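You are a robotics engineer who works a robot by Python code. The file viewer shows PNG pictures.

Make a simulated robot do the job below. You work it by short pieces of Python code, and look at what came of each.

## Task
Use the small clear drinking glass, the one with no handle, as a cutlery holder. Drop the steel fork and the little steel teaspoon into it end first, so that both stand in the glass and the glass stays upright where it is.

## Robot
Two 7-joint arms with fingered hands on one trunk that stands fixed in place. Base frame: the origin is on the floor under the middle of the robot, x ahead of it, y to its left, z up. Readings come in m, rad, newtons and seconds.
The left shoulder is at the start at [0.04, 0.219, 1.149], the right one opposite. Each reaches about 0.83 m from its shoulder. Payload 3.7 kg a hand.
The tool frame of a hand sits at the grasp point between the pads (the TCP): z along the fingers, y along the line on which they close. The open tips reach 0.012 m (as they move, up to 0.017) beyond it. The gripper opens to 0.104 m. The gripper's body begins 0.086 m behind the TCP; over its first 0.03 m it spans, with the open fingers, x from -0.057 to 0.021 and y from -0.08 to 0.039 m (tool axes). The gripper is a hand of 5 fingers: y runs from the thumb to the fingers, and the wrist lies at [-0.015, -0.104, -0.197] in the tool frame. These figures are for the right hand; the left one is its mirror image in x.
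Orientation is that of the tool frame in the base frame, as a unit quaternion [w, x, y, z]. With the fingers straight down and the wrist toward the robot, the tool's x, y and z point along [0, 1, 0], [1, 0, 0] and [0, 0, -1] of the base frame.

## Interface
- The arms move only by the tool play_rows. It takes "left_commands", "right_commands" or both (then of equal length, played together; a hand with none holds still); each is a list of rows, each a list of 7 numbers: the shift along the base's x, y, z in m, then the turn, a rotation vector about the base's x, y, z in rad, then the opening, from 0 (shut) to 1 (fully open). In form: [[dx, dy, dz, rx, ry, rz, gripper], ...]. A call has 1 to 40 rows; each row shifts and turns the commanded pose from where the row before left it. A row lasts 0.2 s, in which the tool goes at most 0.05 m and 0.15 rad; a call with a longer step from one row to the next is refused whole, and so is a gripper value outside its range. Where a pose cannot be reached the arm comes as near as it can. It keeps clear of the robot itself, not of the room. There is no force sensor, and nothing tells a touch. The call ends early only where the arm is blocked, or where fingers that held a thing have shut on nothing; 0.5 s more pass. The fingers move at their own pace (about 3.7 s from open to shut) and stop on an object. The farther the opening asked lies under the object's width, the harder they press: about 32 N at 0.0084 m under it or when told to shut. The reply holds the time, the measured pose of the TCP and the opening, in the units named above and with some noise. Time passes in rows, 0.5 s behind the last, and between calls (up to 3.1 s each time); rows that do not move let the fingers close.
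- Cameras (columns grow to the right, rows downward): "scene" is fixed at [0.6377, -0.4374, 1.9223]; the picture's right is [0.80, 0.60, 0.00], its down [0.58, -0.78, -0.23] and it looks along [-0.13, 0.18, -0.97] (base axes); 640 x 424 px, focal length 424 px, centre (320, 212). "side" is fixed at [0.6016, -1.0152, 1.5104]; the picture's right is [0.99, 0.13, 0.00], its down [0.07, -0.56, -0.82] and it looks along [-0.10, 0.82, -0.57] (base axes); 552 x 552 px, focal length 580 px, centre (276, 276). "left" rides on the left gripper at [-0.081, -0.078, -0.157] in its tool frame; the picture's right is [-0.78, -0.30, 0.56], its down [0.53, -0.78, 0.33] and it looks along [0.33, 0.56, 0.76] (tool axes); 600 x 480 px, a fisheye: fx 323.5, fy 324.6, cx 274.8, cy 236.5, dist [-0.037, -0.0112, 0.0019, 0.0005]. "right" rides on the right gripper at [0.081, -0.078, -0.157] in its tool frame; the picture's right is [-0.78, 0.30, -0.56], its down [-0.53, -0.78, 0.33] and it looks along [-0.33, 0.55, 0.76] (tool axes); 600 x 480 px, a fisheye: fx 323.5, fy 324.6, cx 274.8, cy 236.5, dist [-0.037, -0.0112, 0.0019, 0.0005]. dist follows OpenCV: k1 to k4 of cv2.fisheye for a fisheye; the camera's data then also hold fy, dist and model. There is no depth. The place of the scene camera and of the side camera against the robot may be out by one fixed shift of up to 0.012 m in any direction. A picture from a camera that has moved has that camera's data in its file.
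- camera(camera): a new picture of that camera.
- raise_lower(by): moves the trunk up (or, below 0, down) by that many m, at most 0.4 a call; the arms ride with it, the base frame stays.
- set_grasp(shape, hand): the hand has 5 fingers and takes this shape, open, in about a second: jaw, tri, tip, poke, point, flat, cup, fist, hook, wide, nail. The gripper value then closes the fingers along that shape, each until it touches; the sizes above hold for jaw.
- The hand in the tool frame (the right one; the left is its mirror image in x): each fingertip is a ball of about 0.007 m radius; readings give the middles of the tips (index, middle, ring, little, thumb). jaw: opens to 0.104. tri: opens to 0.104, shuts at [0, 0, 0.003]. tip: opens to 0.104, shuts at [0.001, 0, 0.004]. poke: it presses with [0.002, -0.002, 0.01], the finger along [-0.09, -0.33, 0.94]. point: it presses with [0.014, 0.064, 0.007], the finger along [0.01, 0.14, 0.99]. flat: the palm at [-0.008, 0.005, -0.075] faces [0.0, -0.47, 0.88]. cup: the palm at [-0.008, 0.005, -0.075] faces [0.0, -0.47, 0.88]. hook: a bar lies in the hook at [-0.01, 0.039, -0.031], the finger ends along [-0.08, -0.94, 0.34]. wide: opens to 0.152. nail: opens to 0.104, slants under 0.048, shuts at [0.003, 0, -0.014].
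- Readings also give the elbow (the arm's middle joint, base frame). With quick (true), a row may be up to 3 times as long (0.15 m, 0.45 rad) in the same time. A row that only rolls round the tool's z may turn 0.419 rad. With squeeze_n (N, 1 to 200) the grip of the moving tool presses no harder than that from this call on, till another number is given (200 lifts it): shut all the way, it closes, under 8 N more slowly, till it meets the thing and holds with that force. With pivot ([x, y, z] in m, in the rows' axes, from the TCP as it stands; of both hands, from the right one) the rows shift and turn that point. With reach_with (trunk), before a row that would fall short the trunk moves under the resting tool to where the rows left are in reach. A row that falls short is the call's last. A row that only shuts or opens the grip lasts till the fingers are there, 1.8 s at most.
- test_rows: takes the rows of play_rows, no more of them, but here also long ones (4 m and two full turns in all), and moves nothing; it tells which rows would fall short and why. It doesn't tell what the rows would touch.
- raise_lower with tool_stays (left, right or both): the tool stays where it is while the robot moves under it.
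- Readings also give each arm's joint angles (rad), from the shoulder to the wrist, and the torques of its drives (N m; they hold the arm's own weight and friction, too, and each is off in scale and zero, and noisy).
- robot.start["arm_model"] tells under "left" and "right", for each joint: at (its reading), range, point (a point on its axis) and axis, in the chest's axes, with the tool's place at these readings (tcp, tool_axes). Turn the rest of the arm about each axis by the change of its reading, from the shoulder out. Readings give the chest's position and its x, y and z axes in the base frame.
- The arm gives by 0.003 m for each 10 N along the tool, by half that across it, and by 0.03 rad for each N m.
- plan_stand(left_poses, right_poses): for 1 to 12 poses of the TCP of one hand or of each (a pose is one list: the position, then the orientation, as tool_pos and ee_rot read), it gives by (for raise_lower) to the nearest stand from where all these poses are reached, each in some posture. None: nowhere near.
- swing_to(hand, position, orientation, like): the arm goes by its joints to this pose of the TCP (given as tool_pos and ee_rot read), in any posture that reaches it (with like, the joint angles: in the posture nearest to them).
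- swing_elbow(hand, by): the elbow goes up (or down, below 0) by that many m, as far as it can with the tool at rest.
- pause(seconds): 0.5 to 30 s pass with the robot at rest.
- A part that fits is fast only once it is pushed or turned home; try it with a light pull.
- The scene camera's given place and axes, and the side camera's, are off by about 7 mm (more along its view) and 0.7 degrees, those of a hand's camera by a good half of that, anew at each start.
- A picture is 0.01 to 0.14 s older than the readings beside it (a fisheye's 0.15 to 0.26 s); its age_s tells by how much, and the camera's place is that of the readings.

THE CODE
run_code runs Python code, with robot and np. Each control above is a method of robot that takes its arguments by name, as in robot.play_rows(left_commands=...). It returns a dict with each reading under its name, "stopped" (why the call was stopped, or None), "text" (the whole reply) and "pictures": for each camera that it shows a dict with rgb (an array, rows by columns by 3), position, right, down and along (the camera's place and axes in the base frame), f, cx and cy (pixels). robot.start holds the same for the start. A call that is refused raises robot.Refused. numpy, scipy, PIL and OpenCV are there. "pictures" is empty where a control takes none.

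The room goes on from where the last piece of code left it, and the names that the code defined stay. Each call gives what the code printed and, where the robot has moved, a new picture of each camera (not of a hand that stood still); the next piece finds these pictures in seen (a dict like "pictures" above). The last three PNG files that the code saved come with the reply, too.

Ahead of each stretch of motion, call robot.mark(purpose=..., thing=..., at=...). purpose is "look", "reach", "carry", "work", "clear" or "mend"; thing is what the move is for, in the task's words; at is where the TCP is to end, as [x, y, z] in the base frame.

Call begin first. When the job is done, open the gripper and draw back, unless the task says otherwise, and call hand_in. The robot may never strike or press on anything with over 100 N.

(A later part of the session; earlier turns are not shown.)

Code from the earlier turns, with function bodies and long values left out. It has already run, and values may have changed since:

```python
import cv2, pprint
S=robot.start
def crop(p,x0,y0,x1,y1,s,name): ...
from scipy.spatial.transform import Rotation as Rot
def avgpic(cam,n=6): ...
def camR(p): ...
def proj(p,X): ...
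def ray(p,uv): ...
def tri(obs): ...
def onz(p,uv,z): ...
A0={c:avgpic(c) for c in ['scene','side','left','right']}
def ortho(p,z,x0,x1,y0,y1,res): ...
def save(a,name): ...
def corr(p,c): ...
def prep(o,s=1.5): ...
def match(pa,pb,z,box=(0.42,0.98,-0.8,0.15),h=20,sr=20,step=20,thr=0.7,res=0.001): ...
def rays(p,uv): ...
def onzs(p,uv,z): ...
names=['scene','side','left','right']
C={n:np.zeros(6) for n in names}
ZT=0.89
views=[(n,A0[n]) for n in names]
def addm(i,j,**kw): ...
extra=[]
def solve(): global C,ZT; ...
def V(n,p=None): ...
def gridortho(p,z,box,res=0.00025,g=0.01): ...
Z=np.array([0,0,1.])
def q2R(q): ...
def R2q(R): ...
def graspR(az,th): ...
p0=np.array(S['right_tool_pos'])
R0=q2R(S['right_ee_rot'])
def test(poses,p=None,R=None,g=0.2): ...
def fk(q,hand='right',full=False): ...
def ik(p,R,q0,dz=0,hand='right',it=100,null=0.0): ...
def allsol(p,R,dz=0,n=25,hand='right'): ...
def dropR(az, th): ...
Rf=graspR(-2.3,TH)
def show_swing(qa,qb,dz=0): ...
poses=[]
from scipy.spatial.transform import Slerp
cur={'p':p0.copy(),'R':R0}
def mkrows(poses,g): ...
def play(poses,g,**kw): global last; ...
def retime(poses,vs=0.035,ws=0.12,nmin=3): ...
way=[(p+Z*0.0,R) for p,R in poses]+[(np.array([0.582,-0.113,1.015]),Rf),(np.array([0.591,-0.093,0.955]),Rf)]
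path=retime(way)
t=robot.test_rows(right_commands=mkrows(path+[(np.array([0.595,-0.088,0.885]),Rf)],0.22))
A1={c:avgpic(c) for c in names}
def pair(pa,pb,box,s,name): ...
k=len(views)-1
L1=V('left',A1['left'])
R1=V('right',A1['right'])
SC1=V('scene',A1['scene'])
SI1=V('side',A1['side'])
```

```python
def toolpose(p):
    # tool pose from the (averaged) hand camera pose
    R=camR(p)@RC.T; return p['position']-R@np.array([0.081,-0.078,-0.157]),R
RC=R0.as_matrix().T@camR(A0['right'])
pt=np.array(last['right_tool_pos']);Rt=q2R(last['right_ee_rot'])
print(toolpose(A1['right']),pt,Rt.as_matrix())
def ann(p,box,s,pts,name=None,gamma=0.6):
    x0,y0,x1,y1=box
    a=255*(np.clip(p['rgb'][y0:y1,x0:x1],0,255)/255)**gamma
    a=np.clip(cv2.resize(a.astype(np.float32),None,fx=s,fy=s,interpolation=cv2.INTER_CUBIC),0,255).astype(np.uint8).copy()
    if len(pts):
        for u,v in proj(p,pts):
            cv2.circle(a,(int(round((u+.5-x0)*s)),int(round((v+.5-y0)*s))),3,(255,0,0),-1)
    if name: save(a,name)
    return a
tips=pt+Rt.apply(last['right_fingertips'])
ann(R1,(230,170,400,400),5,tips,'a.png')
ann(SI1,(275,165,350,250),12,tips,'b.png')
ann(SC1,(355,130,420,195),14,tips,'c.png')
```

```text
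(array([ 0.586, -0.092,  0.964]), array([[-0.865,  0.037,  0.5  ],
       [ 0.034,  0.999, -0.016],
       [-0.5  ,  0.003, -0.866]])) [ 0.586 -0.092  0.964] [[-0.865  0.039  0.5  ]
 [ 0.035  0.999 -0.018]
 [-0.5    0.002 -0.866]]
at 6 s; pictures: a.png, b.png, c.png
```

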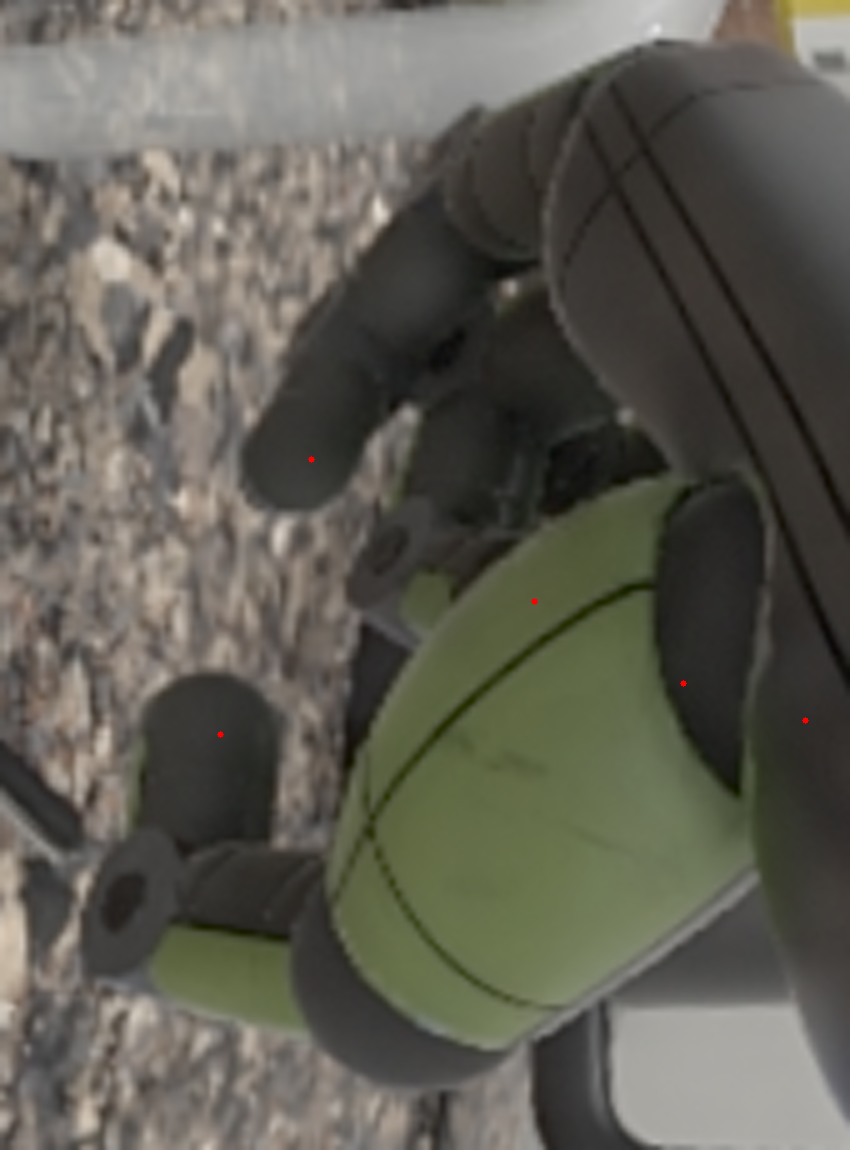

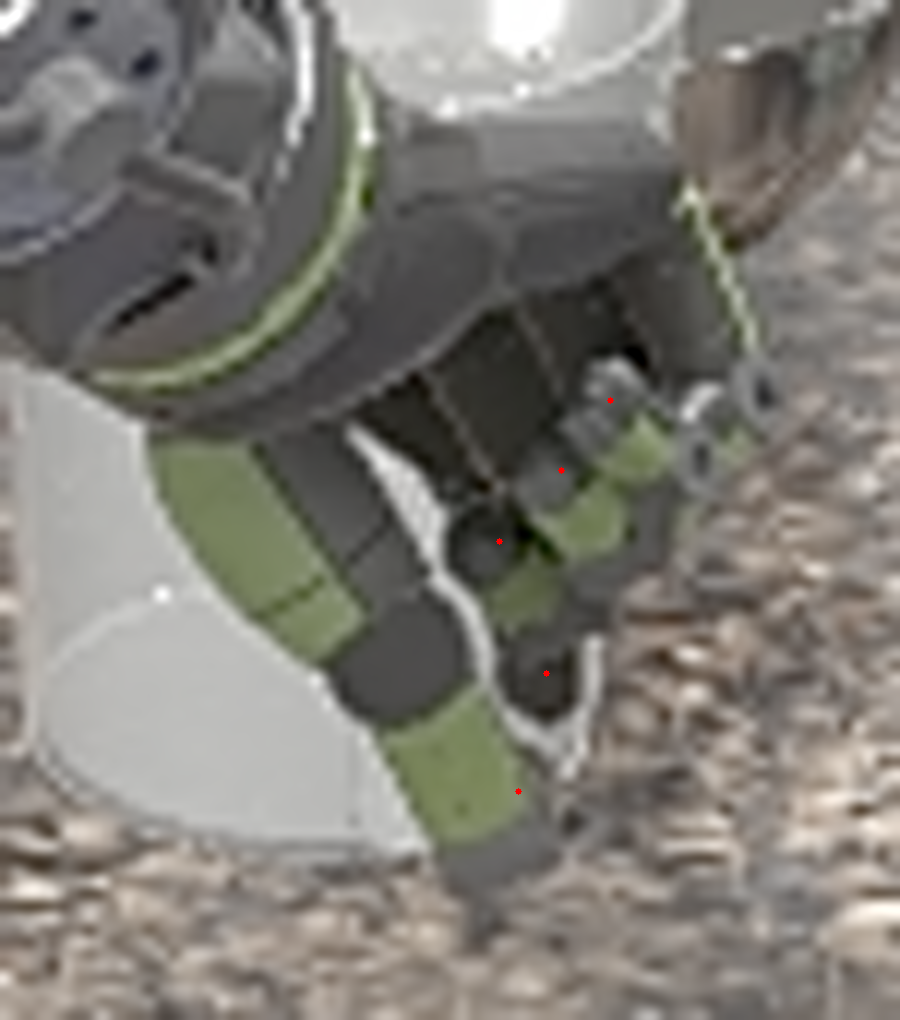

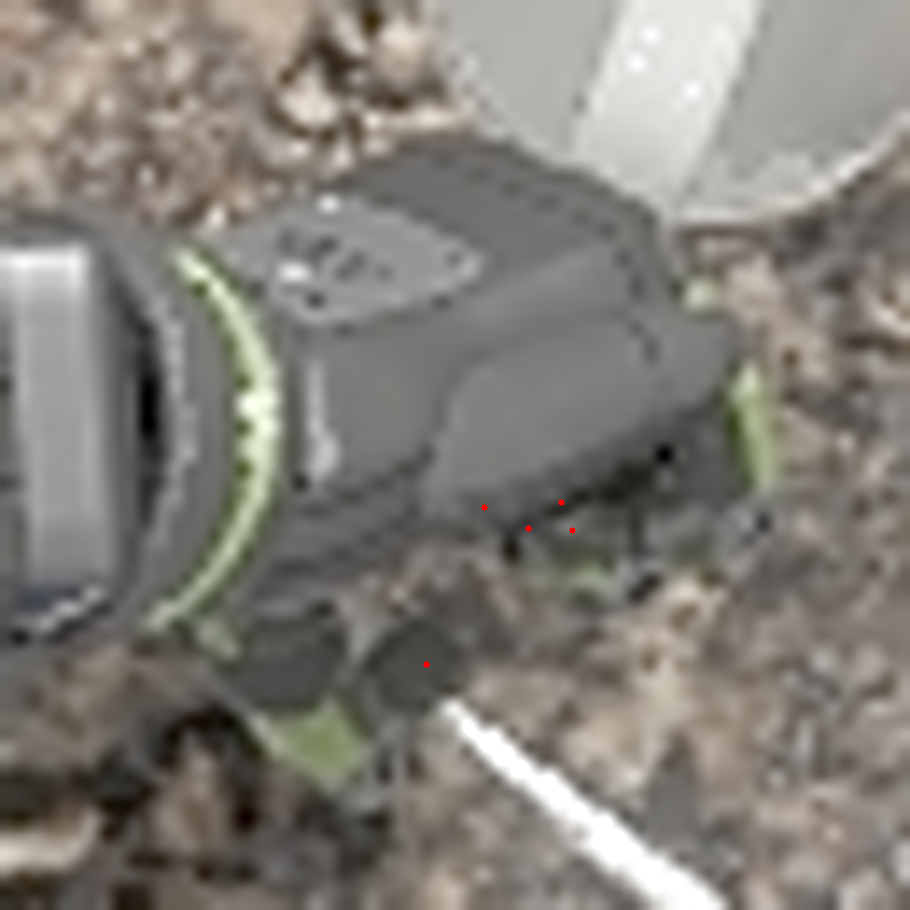

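```python
tipobs=[(A1['right'],'right',tips[0],(230+302/5-.5,170+457/5-.5)),(A1['right'],'right',tips[4],(230+211/5-.5,170+736/5-.5)),
        (A1['side'],'side',tips[0],(275+543/12-.5,165+680/12-.5)),(A1['scene'],'scene',tips[4],(355+420/14-.5,130+660/14-.5))]
def tipres(c,z):
    return np.concatenate([(proj(corr(p,c[n]),X)[0]-uv)/(1.2 if n=='right' else 0.7) for p,n,X,uv in tipobs])
extra.append(tipres);solve();print(tipres(C,ZT))
L1=V('left',A1['left']);R1=V('right',A1['right']);SC1=V('scene',A1['scene']);SI1=V('side',A1['side'])
np.set_printoptions(precision=4)
X,e=tri([(R1,(254.5,349.5)),(SI1,(311.6,236.8))]);print('thumb IP cap',X,e,Rt.inv().apply(X-pt),'tip',tips[4])
X,e=tri([(R1,(230+540/5,170+90/5)),(L1,(290+385/7,130+830/7))]);print('index back',X,e,Rt.inv().apply(X-pt))
for z in [0.92,0.95,0.98,1.0]:
    print(z,proj(R1,[0.551,-0.033,z]),(proj(L1,[0.551,-0.033,z])+.5-[290,130])*7)
print('handle corner',tri([(R1,(90+930/3.5,100+250/3.5)),(L1,(290+300/7,130+835/7))]))
save(np.vstack([gridortho(p,ZT,(0.48,0.70,-0.11,-0.05),res=0.0002) for p in [V('scene'),V('side'),R1]]),'a.png')
```

```text
scene [2.3 5.3 6.9] [ 0.23 -0.54 -0.06] [2.4 1.9 1. ]
side [6.8 1.8 4.5] [-0.27  0.25  0.12] [1.7 0.8 1.1]
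left [ 0.7  2.1 -3.4] [-0.02  0.06 -0.13] [0.5 0.5 0.7]
right [-0.7  0.3 -4.9] [ 0.15  0.45 -0.04] [0.4 0.3 0.6]
z 0.8876203353394665 0.0006332512534496369 cost 94.38809783782115
0 1 [ 0.02 -0.  ] [0.08 0.1 ]
0 2 [ 0. -0.] [0.1  0.13]
0 3 [ 0.   -0.03] [0.11 0.13]
1 2 [-0.   -0.02] [0.11 0.15]
1 3 [0.   0.02] [0.13 0.16]
2 3 [0.   0.01] [0.08 0.11]
0 4 [-0.02  0.07] [0.09 0.16]
1 4 [-0.   -0.05] [0.16 0.14]
2 4 [0.02 0.08] [0.13 0.23]
3 4 [-0.02  0.03] [0.08 0.19]
[ 0.339  0.419  0.334 -0.586  0.491 -0.221  0.617  0.615]
thumb IP cap [ 0.5662 -0.1333  0.9766] [array([-0.8,  0.2]), array([ 0.1, -0.2])] [ 0.0091 -0.0424 -0.0201] tip [ 0.5755 -0.1103  0.9754]
index back [ 0.5483 -0.0451  1.0081] [array([-0. , -0.1]), array([ 0., -0.])] [ 0.0118  0.0451 -0.0579]
0.92 [[220.0228 190.2463]] [[478.4299 961.7976]]
0.95 [[256.0889 185.5593]] [[434.4966 928.7426]]
0.98 [[298.0181 180.7353]] [[385.6298 892.0927]]
1.0 [[329.0687 177.5954]] [[349.9302 865.3952]]
handle corner (array([ 0.5527, -0.0297,  1.0159]), [array([0.8, 2. ]), array([-0.1,  0.9])])
at 6 s; pictures: a.png
```

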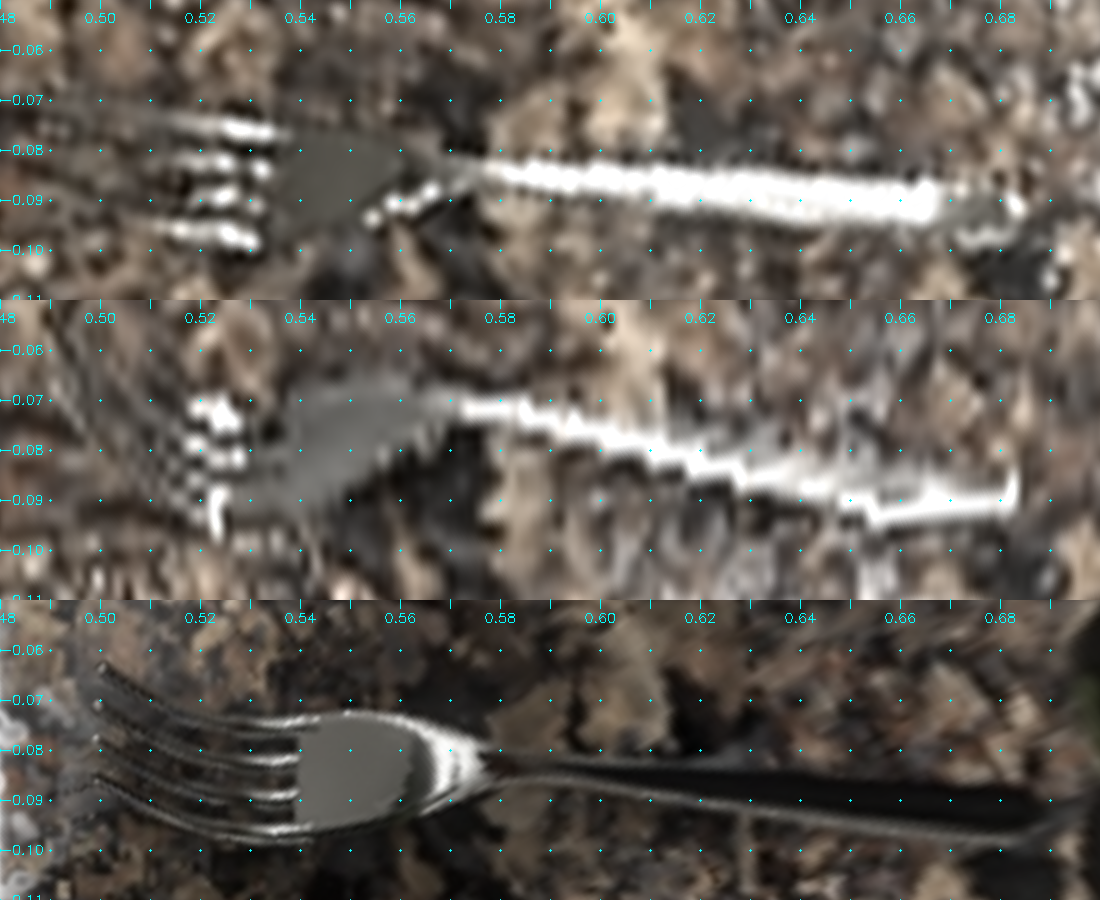

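```python
qn=np.array(last['right_joint angles'])
pin=np.array([0.0026,0,-0.0143])
for dz in [-0.09,-0.12,-0.15]:
    for th in [20,24,27,30]:
        R=graspR(-2,th);p=np.array([0.586,-0.089,ZT+0.0085])-R.apply(pin)
        print(dz,th,p,*ik(p,R,qn,dz,it=300,null=0.3))
print(robot.test_rows(right_commands=[[0,0,0,0,0,0,0.22]])['text']);print(tips)
```

```text
-0.09 20 [ 0.5933 -0.0893  0.8836] [-1.1519  2.5656  0.974   1.3823  2.4506 -0.6347 -1.236 ] 0.040735960300383046 [ 0.2962 -0.3778  1.1602]
-0.09 24 [ 0.5942 -0.0893  0.8841] [-1.1519  2.5656  0.9656  1.4459  2.3762 -0.5513 -1.2057] 0.026587075435310963 [ 0.2962 -0.3778  1.16  ]
-0.09 27 [ 0.5948 -0.0893  0.8846] [-1.1519  2.5656  0.9572  1.4921  2.3103 -0.489  -1.1731] 0.016693016952374674 [ 0.2962 -0.3779  1.1599]
-0.09 30 [ 0.5954 -0.0893  0.885 ] [-1.1519  2.5656  0.9471  1.5368  2.2317 -0.4275 -1.1278] 0.007501455800800231 [ 0.2962 -0.378   1.1597]
-0.12 20 [ 0.5933 -0.0893  0.8836] [-1.1519  2.5656  1.0533  1.3684  2.3836 -0.7174 -1.1707] 0.02820051654768661 [ 0.2961 -0.3771  1.1316]
-0.12 24 [ 0.5942 -0.0893  0.8841] [-1.1519  2.5656  1.0463  1.4348  2.3098 -0.6376 -1.1407] 0.012840682217143164 [ 0.2961 -0.3771  1.1314]
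-0.12 27 [ 0.5948 -0.0893  0.8846] [-1.1519  2.5656  1.0389  1.4832  2.2463 -0.5781 -1.1104] 0.0019146821352670662 [ 0.2961 -0.3772  1.1313]
-0.12 30 [ 0.5954 -0.0893  0.885 ] [-1.1497  2.5502  1.0368  1.5301  2.1644 -0.5233 -1.0655] 2.37549462997806e-16 [ 0.2936 -0.3814  1.1308]
-0.15 20 [ 0.5933 -0.0893  0.8836] [-1.1519  2.5656  1.1378  1.3461  2.3274 -0.8041 -1.1176] 0.020501557753423588 [ 0.2958 -0.3764  1.1031]
-0.15 24 [ 0.5942 -0.0893  0.8841] [-1.1519  2.5656  1.1327  1.4151  2.2562 -0.7278 -1.0899] 0.004101856918822358 [ 0.2958 -0.3765  1.103 ]
-0.15 27 [ 0.5948 -0.0893  0.8846] [-1.1293  2.5601  1.0975  1.4656  2.2282 -0.657  -1.0801] 1.6302709355362946e-16 [ 0.2927 -0.3782  1.1077]
-0.15 30 [ 0.5954 -0.0893  0.885 ] [-1.1125  2.5461  1.0752  1.5139  2.178  -0.5928 -1.0558] 9.813077866773594e-17 [ 0.2889 -0.3823  1.1106]
every row is in reach
right fingertips at the last pose, as now bent (base frame): [[0.581, -0.076, 0.975], [0.573, -0.098, 1.009], [0.583, -0.101, 1.024], [0.589, -0.102, 1.036], [0.579, -0.113, 0.975]]
[[ 0.5776 -0.0736  0.9751]
 [ 0.5703 -0.0949  1.009 ]
 [ 0.5791 -0.0992  1.0237]
 [ 0.5856 -0.1     1.036 ]
 [ 0.5755 -0.1103  0.9754]]
at 6 s; pictures: scene, side
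```

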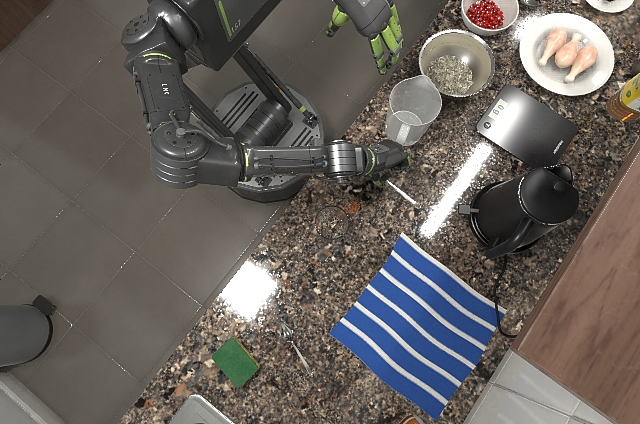

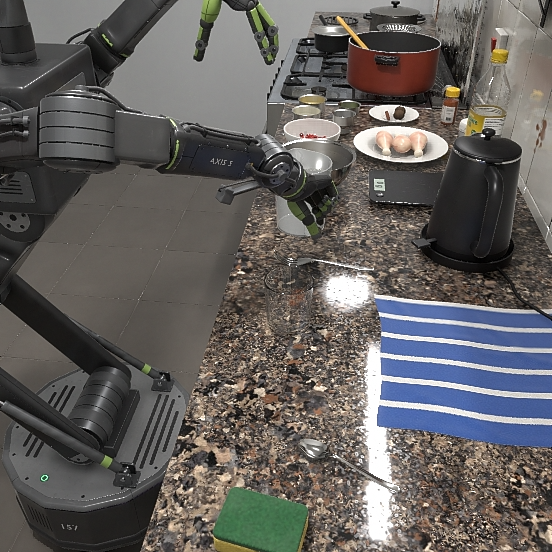

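```python
np.set_printoptions(precision=3)
Xr,e=tri([(V('scene'),(300+223/7-.5,145+543/7-.5)),(V('side'),(240+345/7-.5,230+348/7-.5)),(V('left'),(340+818/6-.5,130+296/6-.5)),(V('right'),(60+817/6-.5,80+594/6-.5))]);print(Xr);G=Xr.copy()
ql=np.array(S['left_joint angles'])
for dz in [-0.15,-0.18,-0.21]:
    print('dz',dz,'left',*ik(np.array(S['left_tool_pos']),q2R(S['left_ee_rot']),ql,dz,'left',it=200))
    for th in [24,27]:
        R=graspR(-2,th);p=np.array([0.586,-0.089,ZT+0.0095])-R.apply(pin)
        q,e,el=ik(p,R,qn,dz,it=300,null=0.3);print('  fork',th,q,round(e,4),el)
    for az in [70,90]:
      for h in [0.13,0.025]:
        R=dropR(az,27);q,e,el=ik(G+h*Z,R,[-0.6,2,0.5,1.8,2,-0.6,0.9],dz,it=300,null=0.3);print('  drop',az,h,q,round(e,4),el)
    for th in [34,37,40,43]:
        R=graspR(-21,th);p=np.array([0.629,-0.539,ZT+0.0095])-R.apply(pin)
        q,e,el=ik(p,R,[-1.1,2.3,0.9,0.5,2.4,-1,-2.3],dz,it=300,null=0.3);print('  spoon',th,q,round(e,4),el)
        q,e,el=ik(p,R,[1.7,0.8,-0.5,0.5,1.6,-1.3,-2.2],dz,it=300,null=0.3);print('     other',q,round(e,4),el)
```

```text
[ 0.539 -0.27   0.977]
dz -0.15 left [ 2.521 -0.133 -1.367  0.654 -1.508  1.91  -2.314] 6.414604986919688e-06 [0.219 0.158 1.254]
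  fork 24 [-1.152  2.566  1.136  1.414  2.255 -0.731 -1.088] 0.0039 [ 0.296 -0.376  1.103]
  fork 27 [-1.128  2.56   1.099  1.465  2.229 -0.659 -1.08 ] 0.0 [ 0.293 -0.378  1.108]
  drop 70 0.13 [-0.492  1.949  0.831  1.723  2.092 -0.612  1.132] 0.0 [ 0.114 -0.508  1.108]
  drop 70 0.025 [-0.515  1.878  0.584  1.873  2.008 -0.342  1.092] 0.0 [ 0.107 -0.518  1.083]
  drop 90 0.13 [-0.825  2.014  1.123  1.393  2.609 -0.907  0.464] 0.0 [ 0.158 -0.498  1.096]
  drop 90 0.025 [-0.912  1.927  0.963  1.546  2.731 -0.709  0.219] 0.0 [ 0.147 -0.51   1.067]
  spoon 34 [-1.152  2.306  0.858  0.383  2.862 -1.213 -2.078] 0.0813 [ 0.25  -0.444  1.078]
     other [ 1.591  0.749 -0.638  0.216  1.418 -1.419 -2.014] 0.0 [ 0.28  -0.426  1.019]
  spoon 37 [-1.152  2.256  0.84   0.506  2.862 -1.112 -2.103] 0.0535 [ 0.24  -0.455  1.073]
     other [ 1.465  0.849 -0.696  0.472  1.559 -1.363 -1.919] 0.0 [ 0.26  -0.449  0.991]
  spoon 40 [-1.152  2.21   0.831  0.612  2.862 -1.022 -2.132] 0.0313 [ 0.23  -0.465  1.068]
     other [ 1.383  0.897 -0.66   0.603  1.584 -1.314 -1.893] 0.0 [ 0.247 -0.459  0.975]
  spoon 43 [-1.152  2.167  0.829  0.703  2.862 -0.941 -2.165] 0.014 [ 0.22  -0.473  1.064]
     other [ 1.307  0.929 -0.604  0.702  1.587 -1.27  -1.884] 0.0 [ 0.237 -0.466  0.962]
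dz -0.18 left [ 2.607 -0.36  -1.403  0.131 -1.545  1.932 -2.616] 0.001866515246753868 [0.185 0.089 1.22 ]
  fork 24 [-1.143  2.566  1.21   1.385  2.226 -0.817 -1.057] 0.0021 [ 0.295 -0.376  1.077]
  fork 27 [-1.096  2.562  1.14   1.437  2.237 -0.731 -1.068] 0.0 [ 0.289 -0.377  1.087]
  drop 70 0.13 [-0.504  1.982  0.91   1.659  2.114 -0.688  1.135] 0.0 [ 0.119 -0.503  1.086]
  drop 70 0.025 [-0.493  1.891  0.645  1.842  2.029 -0.421  1.109] 0.0 [ 0.107 -0.516  1.059]
  drop 90 0.13 [-0.817  2.052  1.183  1.325  2.583 -0.972  0.515] 0.0 [ 0.165 -0.491  1.075]
  drop 90 0.025 [-0.875  1.945  0.999  1.515  2.688 -0.76   0.301] 0.0 [ 0.148 -0.508  1.045]
  spoon 34 [-1.152  2.363  0.871  0.25   2.862 -1.313 -2.059] 0.0779 [ 0.262 -0.431  1.053]
     other [ 1.681  0.694 -0.211  0.131  0.937 -1.469 -2.037] 0.0021 [ 0.283 -0.419  1.015]
  spoon 37 [-1.152  2.298  0.838  0.419  2.862 -1.19  -2.076] 0.0377 [ 0.249 -0.446  1.047]
     other [ 1.572  0.822 -0.739  0.397  1.538 -1.403 -1.924] 0.0 [ 0.266 -0.442  0.984]
  spoon 40 [-1.152  2.241  0.82   0.555  2.862 -1.085 -2.098] 0.0058 [ 0.236 -0.458  1.041]
     other [ 1.487  0.885 -0.724  0.555  1.585 -1.35  -1.882] 0.0 [ 0.252 -0.456  0.966]
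  spoon 43 [-1.152  2.176  0.909  0.665  2.765 -1.003 -2.095] 0.0001 [ 0.222 -0.471  1.036]
     other [ 1.412  0.926 -0.677  0.666  1.596 -1.303 -1.866] 0.0 [ 0.241 -0.465  0.952]
dz -0.21 left [ 2.626 -0.244 -1.388  0.335 -1.516  1.933 -2.512] 0.021816356175022155 [0.172 0.082 1.193]
  fork 24 [-1.133  2.566  1.285  1.345  2.204 -0.903 -1.033] 0.005 [ 0.293 -0.376  1.051]
  fork 27 [-1.076  2.566  1.197  1.398  2.232 -0.811 -1.052] 0.0006 [ 0.287 -0.376  1.063]
  drop 70 0.13 [-0.52   2.019  0.99   1.585  2.134 -0.763  1.136] 0.0 [ 0.126 -0.497  1.066]
  drop 70 0.025 [-0.486  1.91   0.716  1.802  2.054 -0.499  1.121] 0.0 [ 0.109 -0.514  1.036]
  drop 90 0.13 [-0.815  2.097  1.248  1.244  2.557 -1.042  0.558] 0.0 [ 0.173 -0.484  1.054]
  drop 90 0.025 [-0.848  1.968  1.043  1.474  2.653 -0.816  0.373] 0.0 [ 0.151 -0.505  1.023]
  spoon 34 [-1.152  2.407  0.972  0.143  2.774 -1.391 -2.034] 0.0742 [ 0.27  -0.419  1.029]
     other [ 1.682  0.723 -0.391  0.249  1.106 -1.517 -1.945] 0.0113 [ 0.281 -0.41   1.018]
  spoon 37 [-1.152  2.36   0.853  0.273  2.862 -1.296 -2.06 ] 0.0385 [ 0.261 -0.432  1.022]
     other [ 1.717  0.744 -0.693  0.207  1.408 -1.45  -1.99 ] 0.0 [ 0.278 -0.424  0.989]
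  spoon 40 [-1.152  2.269  0.916  0.472  2.766 -1.167 -2.049] 0.0025 [ 0.243 -0.452  1.015]
     other [ 1.599  0.854 -0.774  0.473  1.568 -1.392 -1.89 ] 0.0 [ 0.259 -0.449  0.959]
  spoon 43 [-1.152  2.192  1.039  0.606  2.632 -1.081 -2.029] 0.0001 [ 0.226 -0.467  1.01 ]
     other [ 1.524  0.908 -0.744  0.606  1.596 -1.341 -1.861] 0.0 [ 0.247 -0.461  0.944]
at 6 s; pictures: none, as the robot has not moved
```

```python
robot.mark(purpose='reach',thing='steel fork',at=[0.595,-0.089,0.886])
last=robot.raise_lower(by=-0.15,tool_stays='both');print(last['text'])
print(robot.test_rows(right_commands=[[0,0,0,0,0,0,0.22]])['text'])
```

```text
time: 8.6
left_tool_pos: [0.4231, -0.0464, 1.2572]
left_ee_rot: [-0.002, 0.707, 0.707, 0.001]
left_width: 0.1036
left_shape: jaw
left_fingertips: [[-0.0061, 0.0577, 0.0031], [0.0105, 0.0586, 0.0036], [0.0276, 0.06, -0.0005], [0.043, 0.0568, -0.019], [0.0002, -0.059, 0.0017]]
left_joint angles: [2.52, -0.113, -1.367, 0.693, -1.501, 1.909, -2.293]
left_joint torques: [10.58, 5.1, 2.69, -2.2, -0.61, -0.65, 0.07]
left_elbow: [0.2183, 0.1636, 1.2577]
right_tool_pos: [0.5871, -0.0925, 0.9658]
right_ee_rot: [0.259, 0.019, 0.966, -0.004]
right_width: 0.0239
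right_shape: nail
right_fingertips: [[0.0031, 0.0191, -0.0137], [-0.0094, -0.0038, -0.0468], [-0.0245, -0.0077, -0.0551], [-0.0363, -0.0082, -0.0624], [0.0024, -0.0191, -0.0148]]
right_joint angles: [-0.946, 2.56, 1.066, 1.478, 2.309, -0.717, -1.068]
right_joint torques: [13.59, 2.12, 6.78, -2.64, 0.17, 0.6, 0.06]
right_elbow: [0.2665, -0.3766, 1.155]
trunk travel left (down, up): [-0.236, 0.235]
chest position: [0.0011, -0.0019, 1.0006]
chest axes: [[1.0, 0.0, -0.0015], [0.0, 1.0, 0.0013], [0.0015, -0.0013, 1.0]]
every row is in reach
right fingertips at the last pose, as now bent (base frame): [[0.578, -0.073, 0.974], [0.571, -0.096, 1.009], [0.58, -0.1, 1.024], [0.587, -0.101, 1.036], [0.577, -0.111, 0.975]]
at 9 s; pictures: scene, side
```

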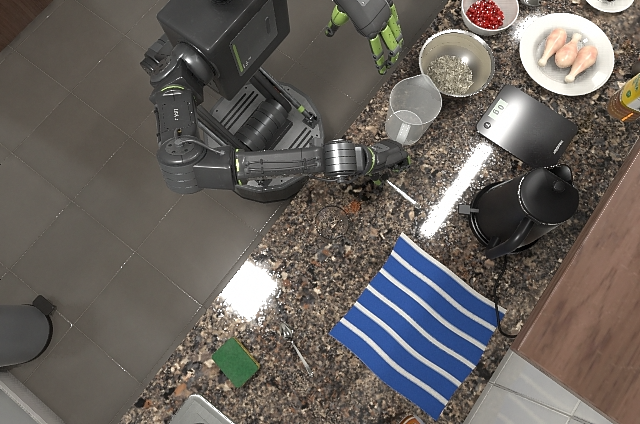

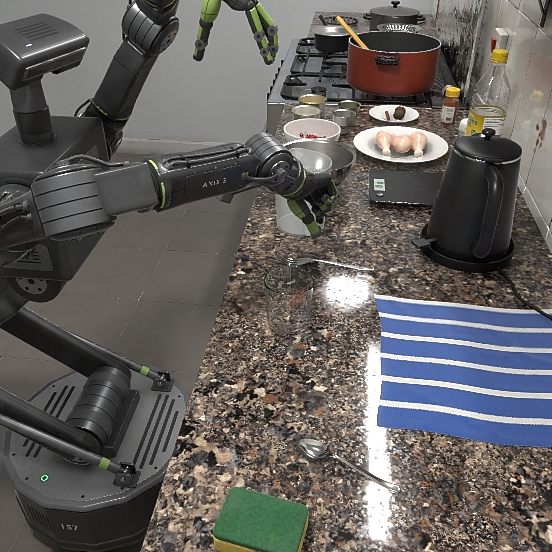

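```python
def sync(g=0.2):
    t=robot.test_rows(right_commands=[[0,0,0,0,0,0,g]])
    ft=np.array(t['right fingertips at the last pose, as now bent (base frame)'])
    p=(ft-cur['R'].apply(last['right_fingertips'])).mean(0)
    print('cmd',p,'was',cur['p'],'meas',last['right_tool_pos']);cur['p']=p
np.set_printoptions(precision=4)
cur['R']=q2R(last['right_ee_rot']);sync()
TH=28;Rf=graspR(-2,TH)
pin=np.array([0.0028,0,-0.0142])
pg=np.array([0.587,-0.0895,ZT+0.009])-Rf.apply(pin);print(pg)
way=[(pg+[0.001,-0.005,0.066],Rf),(pg+[0.001,-0.004,0.03],Rf),(pg+[0,-0.001,0.012],Rf),(pg,Rf)]
path=retime(way,vs=0.012)
t=robot.test_rows(right_commands=mkrows(path,0.16));print(len(path),t['text'])
if 'every row is in reach' in t['text']:
    play(path,0.16)
    A2={c:avgpic(c,4) for c in names}
    pt=np.array(last['right_tool_pos']);Rt=q2R(last['right_ee_rot']);tips=pt+Rt.apply(last['right_fingertips']);print(tips)
    ann(V('right',A2['right']),(150,150,400,400),4,tips[[0,4]],'a.png')
    ann(V('side',A2['side']),(265,200,385,300),9,tips[[0,4]],'b.png')
    pair(A1['scene'],A2['scene'],(355,60,460,215),5,'c.png')
```

```text
cmd [ 0.5868 -0.0925  0.9637] was [ 0.591 -0.093  0.955] meas [0.5871, -0.0925, 0.9658]
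[ 0.5961 -0.0898  0.8854]
9 every row is in reach
right fingertips at the last pose, as now bent (base frame): [[0.587, -0.071, 0.896], [0.582, -0.094, 0.931], [0.592, -0.097, 0.946], [0.599, -0.098, 0.957], [0.586, -0.109, 0.898]]
stopped None cmd [ 0.5961 -0.0898  0.8854] rot err [ 0.0817 -0.0183 -0.2238]
time: 10.7
right_tool_pos: [0.5963, -0.0893, 0.884]
right_ee_rot: [0.242, 0.019, 0.97, -0.004]
right_width: 0.0166
right_shape: nail
right_fingertips: [[0.0036, 0.0154, -0.0139], [-0.0094, -0.0038, -0.0468], [-0.0245, -0.0077, -0.0551], [-0.0357, -0.0076, -0.0608], [0.0025, -0.016, -0.0156]]
right_joint angles: [-1.126, 2.553, 1.094, 1.489, 2.194, -0.632, -1.056]
right_joint torques: [14.29, 1.06, 7.57, -2.4, 0.26, 0.59, -0.01]
right_elbow: [0.2922, -0.3813, 1.1097]
right joints allow a turn about the tool's z of: [0.175, 0.0]
trunk travel left (down, up): [-0.236, 0.235]
chest position: [0.0017, -0.0008, 0.9993]
chest axes: [[1.0, 0.0, -0.0017], [0.0, 1.0, 0.0012], [0.0017, -0.0012, 1.0]]
[[ 0.5872 -0.0736  0.8946]
 [ 0.5825 -0.0926  0.9297]
 [ 0.5917 -0.0969  0.9441]
 [ 0.599  -0.0971  0.9544]
 [ 0.5862 -0.1049  0.8966]]
at 11 s; pictures: scene, right, side, a.png, b.png, c.png
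```

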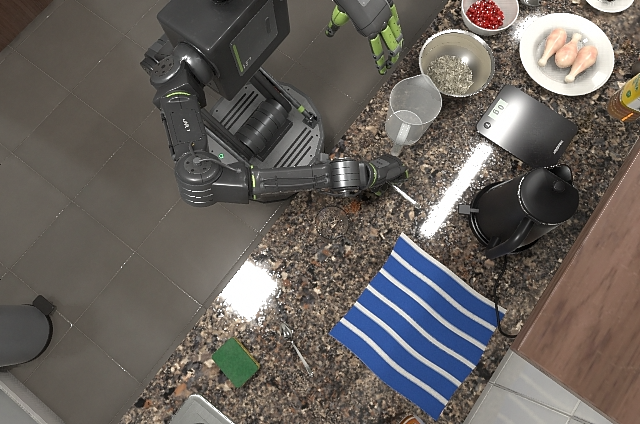

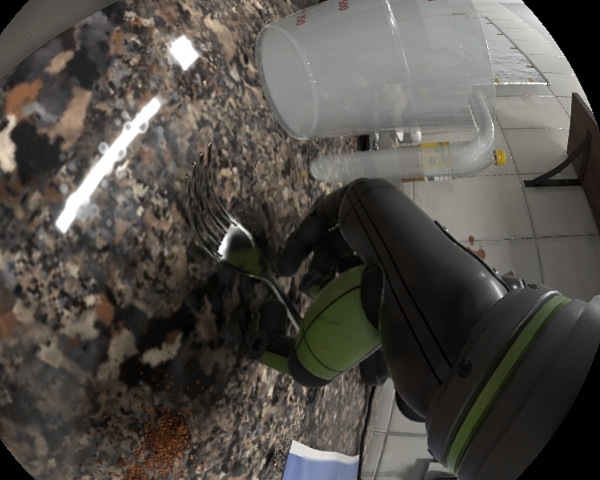

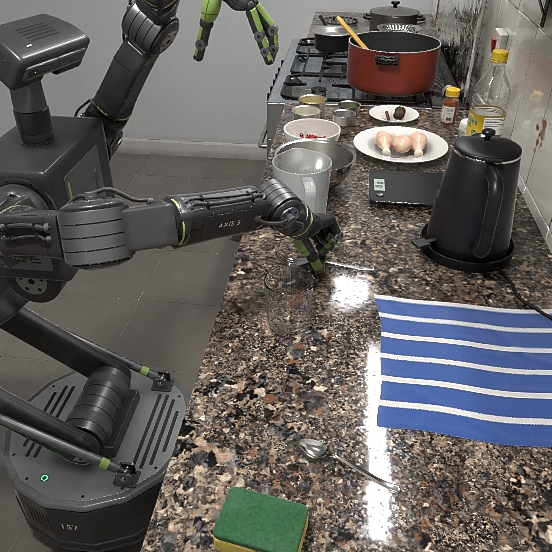

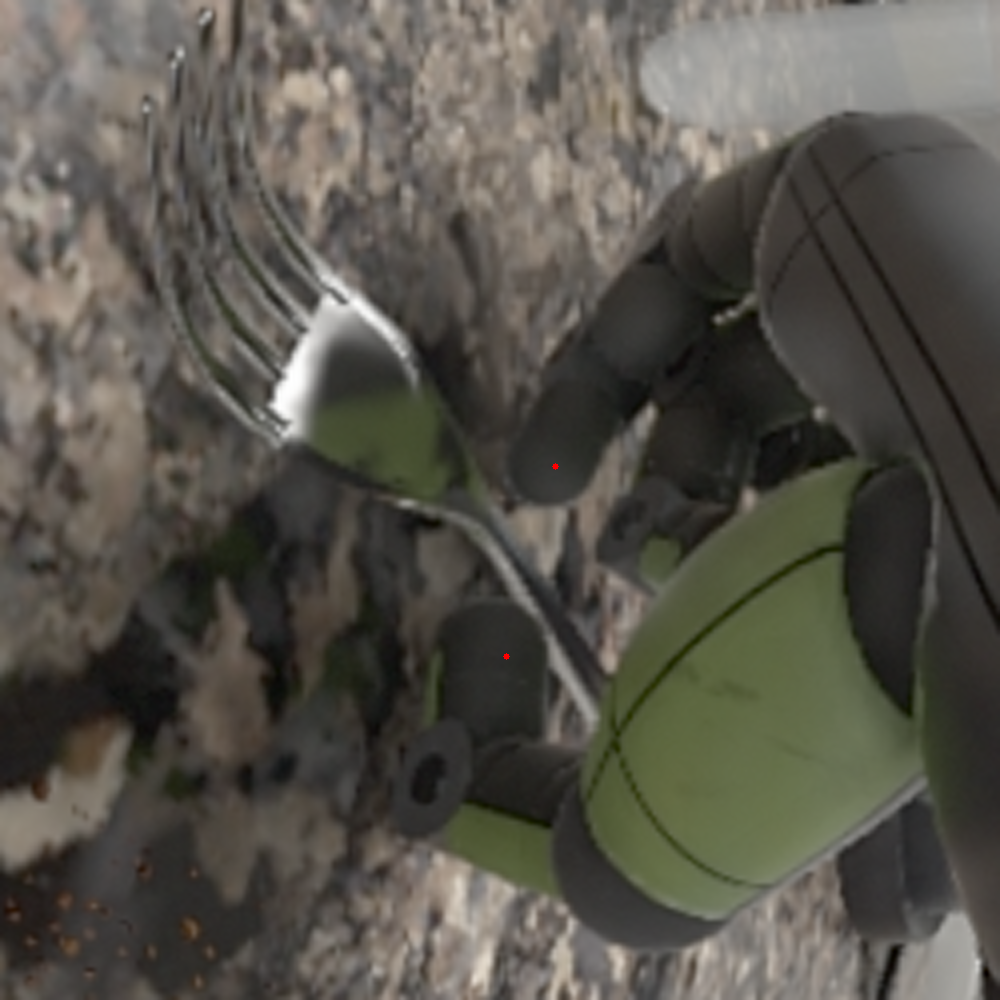

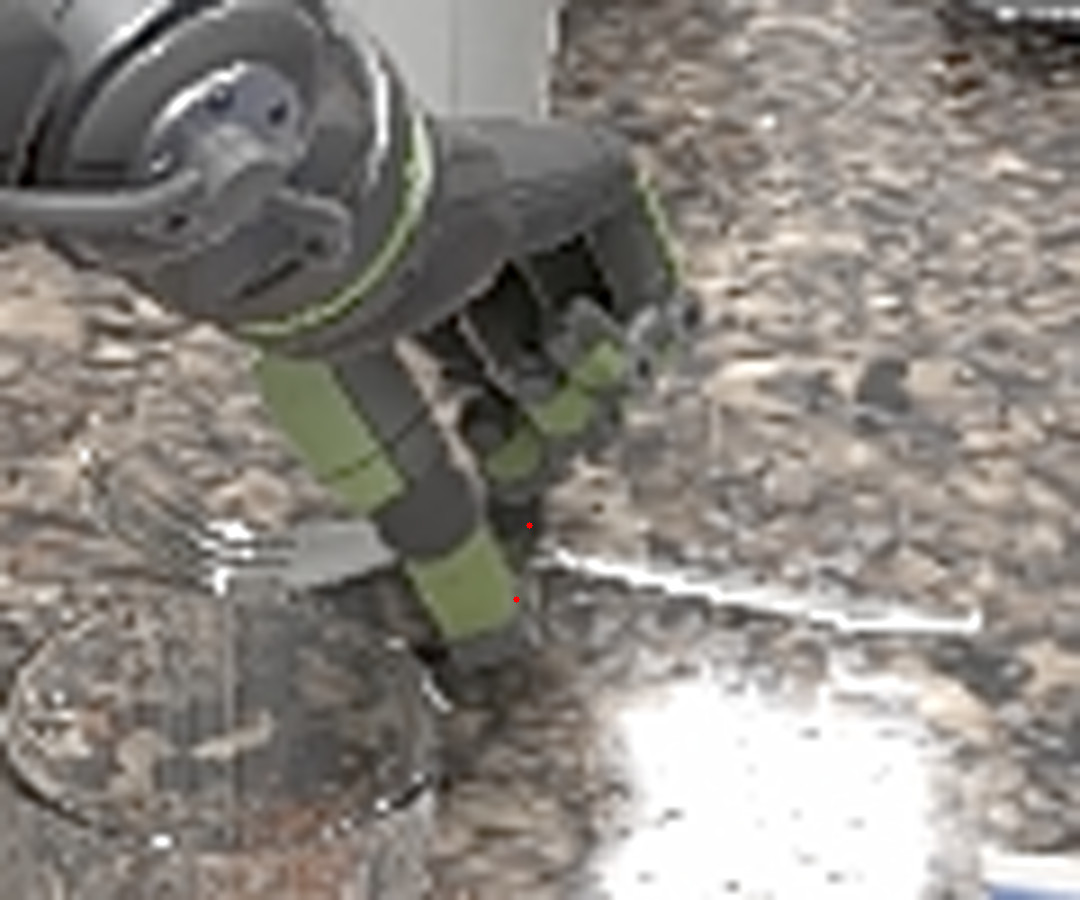

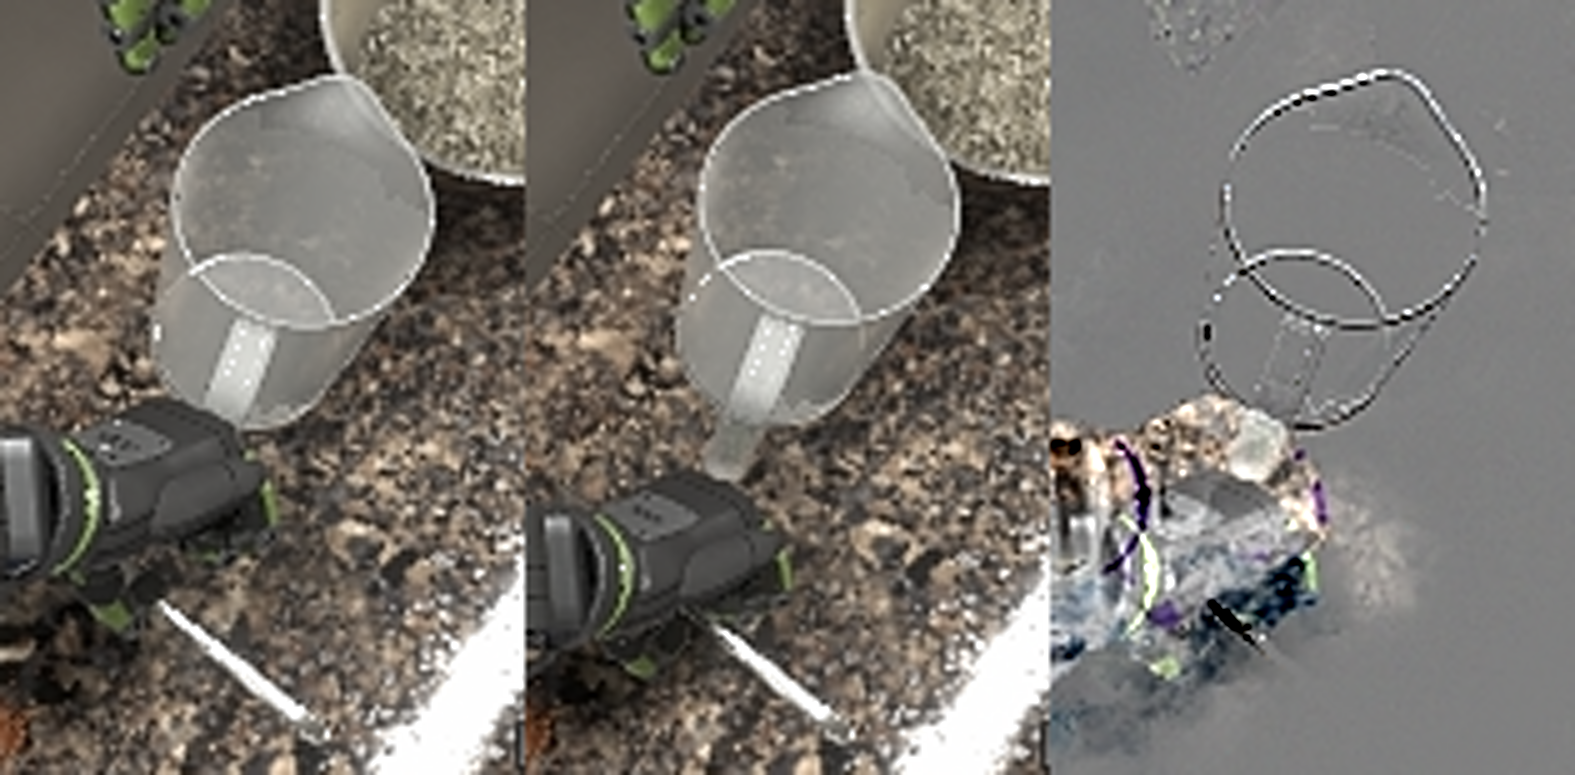

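```python
play([(cur['p'],Rf)]*2,0.0,squeeze_n=5)
if last['right_width']>0.0008:
    robot.mark(purpose='carry',thing='steel fork',at=[0.54,-0.25,1.0])
    p=cur['p'].copy()
    play([(p+np.array([0,-0.001,0.008])*k,Rf) for k in range(1,6)],0.0)
A3={c:avgpic(c,4) for c in names}
def state():
    global pt,Rt,tips
    pt=np.array(last['right_tool_pos']);Rt=q2R(last['right_ee_rot']);tips=pt+Rt.apply(last['right_fingertips']);print(tips[[0,4]])
state()
ann(V('right',A3['right']),(150,130,420,400),4,tips[[0,4]],'a.png')
ann(V('side',A3['side']),(265,190,385,290),9,tips[[0,4]],'b.png');
```

```text
stopped None cmd [ 0.5961 -0.0898  0.8854] rot err [ 0.0817 -0.0183 -0.2238]
time: 12.2
right_tool_pos: [0.5962, -0.0893, 0.8842]
right_ee_rot: [0.242, 0.019, 0.97, -0.004]
right_width: 0.0031
right_shape: nail
right_fingertips: [[0.0044, 0.0053, -0.0138], [-0.0079, -0.0043, -0.0519], [-0.0252, -0.0067, -0.0594], [-0.0355, -0.0082, -0.0662], [0.0019, -0.0119, -0.015]]
right_joint angles: [-1.126, 2.553, 1.094, 1.489, 2.196, -0.632, -1.056]
right_joint torques: [14.57, 1.04, 7.45, -2.26, 0.24, 0.51, 0.03]
right_elbow: [0.2922, -0.3813, 1.1097]
right joints allow a turn about the tool's z of: [0.175, 0.0]
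trunk travel left (down, up): [-0.236, 0.235]
chest position: [0.0016, -0.0008, 0.9993]
chest axes: [[1.0, 0.0, -0.0015], [0.0, 1.0, 0.0012], [0.0015, -0.0012, 1.0]]
stopped None cmd [ 0.5961 -0.0948  0.9254] rot err [ 0.052  -0.129  -0.1121]
time: 13.6
right_tool_pos: [0.5952, -0.0978, 0.9263]
right_ee_rot: [0.243, 0.018, 0.97, -0.004]
right_width: 0.0027
right_shape: nail
right_fingertips: [[0.0044, 0.0053, -0.0138], [-0.0084, -0.0028, -0.0566], [-0.0249, -0.0057, -0.064], [-0.0373, -0.006, -0.0693], [0.0034, -0.011, -0.0153]]
right_joint angles: [-1.072, 2.546, 1.134, 1.452, 2.232, -0.728, -1.066]
right_joint torques: [14.55, 1.21, 7.66, -2.63, 0.36, 0.52, 0.03]
right_elbow: [0.2844, -0.3825, 1.122]
right joints allow a turn about the tool's z of: [0.349, 0.0]
trunk travel left (down, up): [-0.236, 0.235]
chest position: [0.0016, -0.0008, 0.9993]
chest axes: [[1.0, 0.0, -0.0016], [0.0, 1.0, 0.0012], [0.0016, -0.0012, 1.0]]
[[ 0.585  -0.0921  0.9364]
 [ 0.5846 -0.1084  0.9382]]
at 14 s; pictures: scene, right, side, a.png, b.png
```

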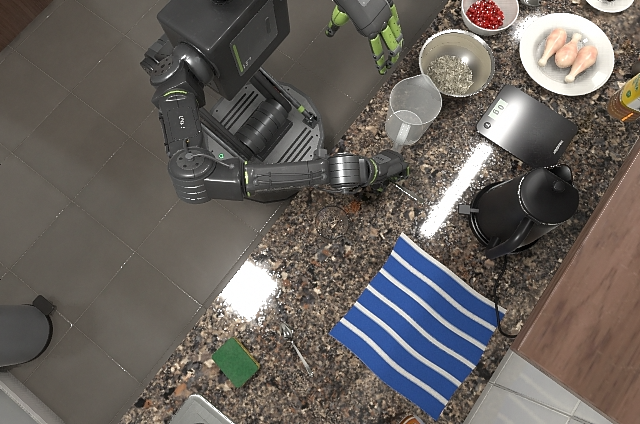

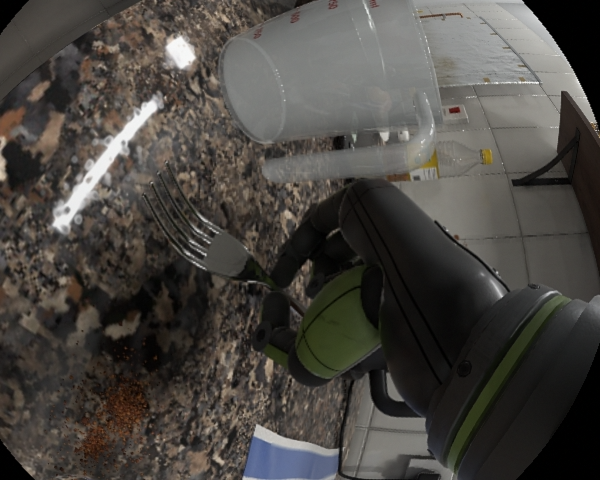

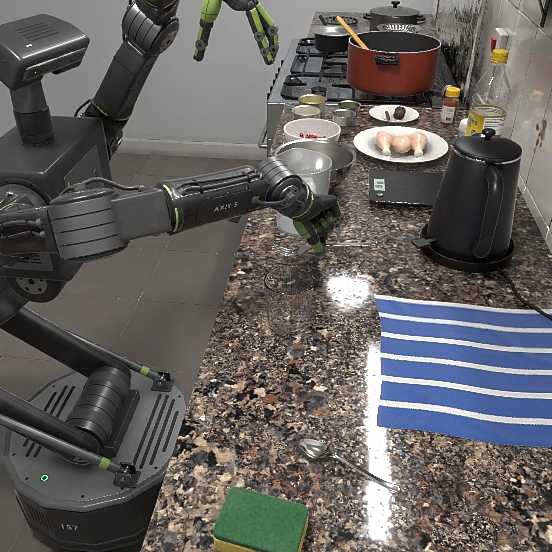

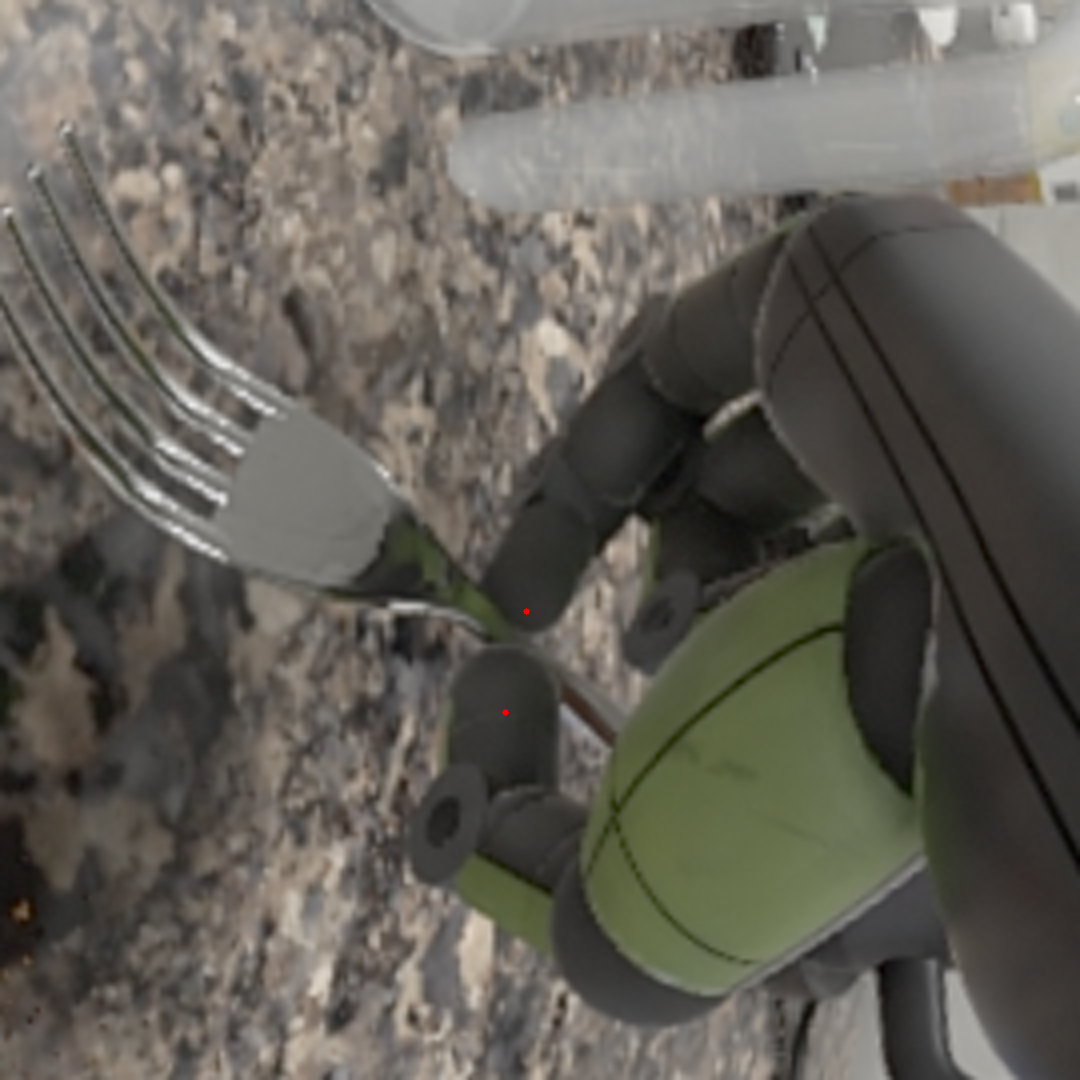

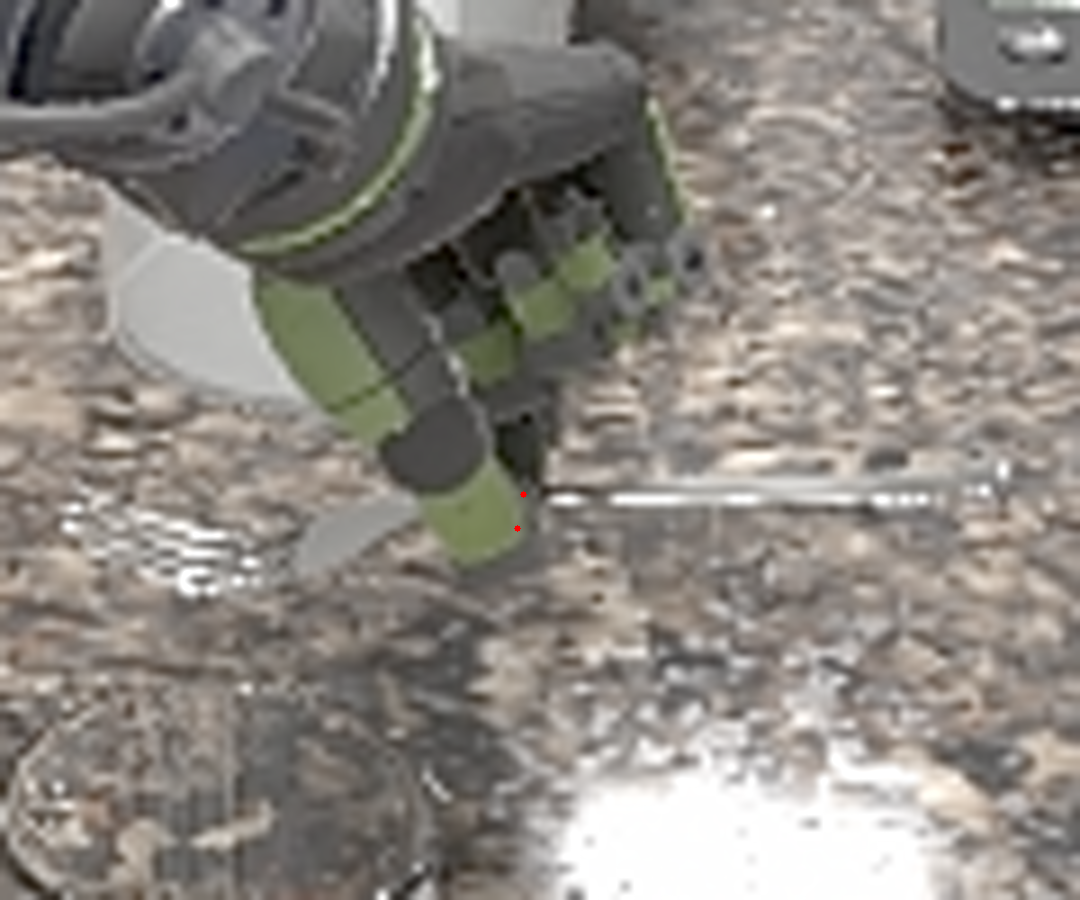

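```python
A3b={c:avgpic(c,4) for c in names}
pair(A3['right'],A3b['right'],(130,140,330,340),2.5,'a.png')
ann(V('scene',A3b['scene']),(345,150,435,220),12,tips[[0,4]],'b.png')
ann(V('left',A3b['left']),(340,160,430,290),8,tips[[0,4]],'c.png')
sync(0);print(last['pictures'].keys())
```

```text
cmd [ 0.596  -0.0951  0.9252] was [ 0.5961 -0.0948  0.9254] meas [0.5952, -0.0978, 0.9263]
dict_keys([])
at 14 s; pictures: scene, side, a.png, b.png, c.png
```

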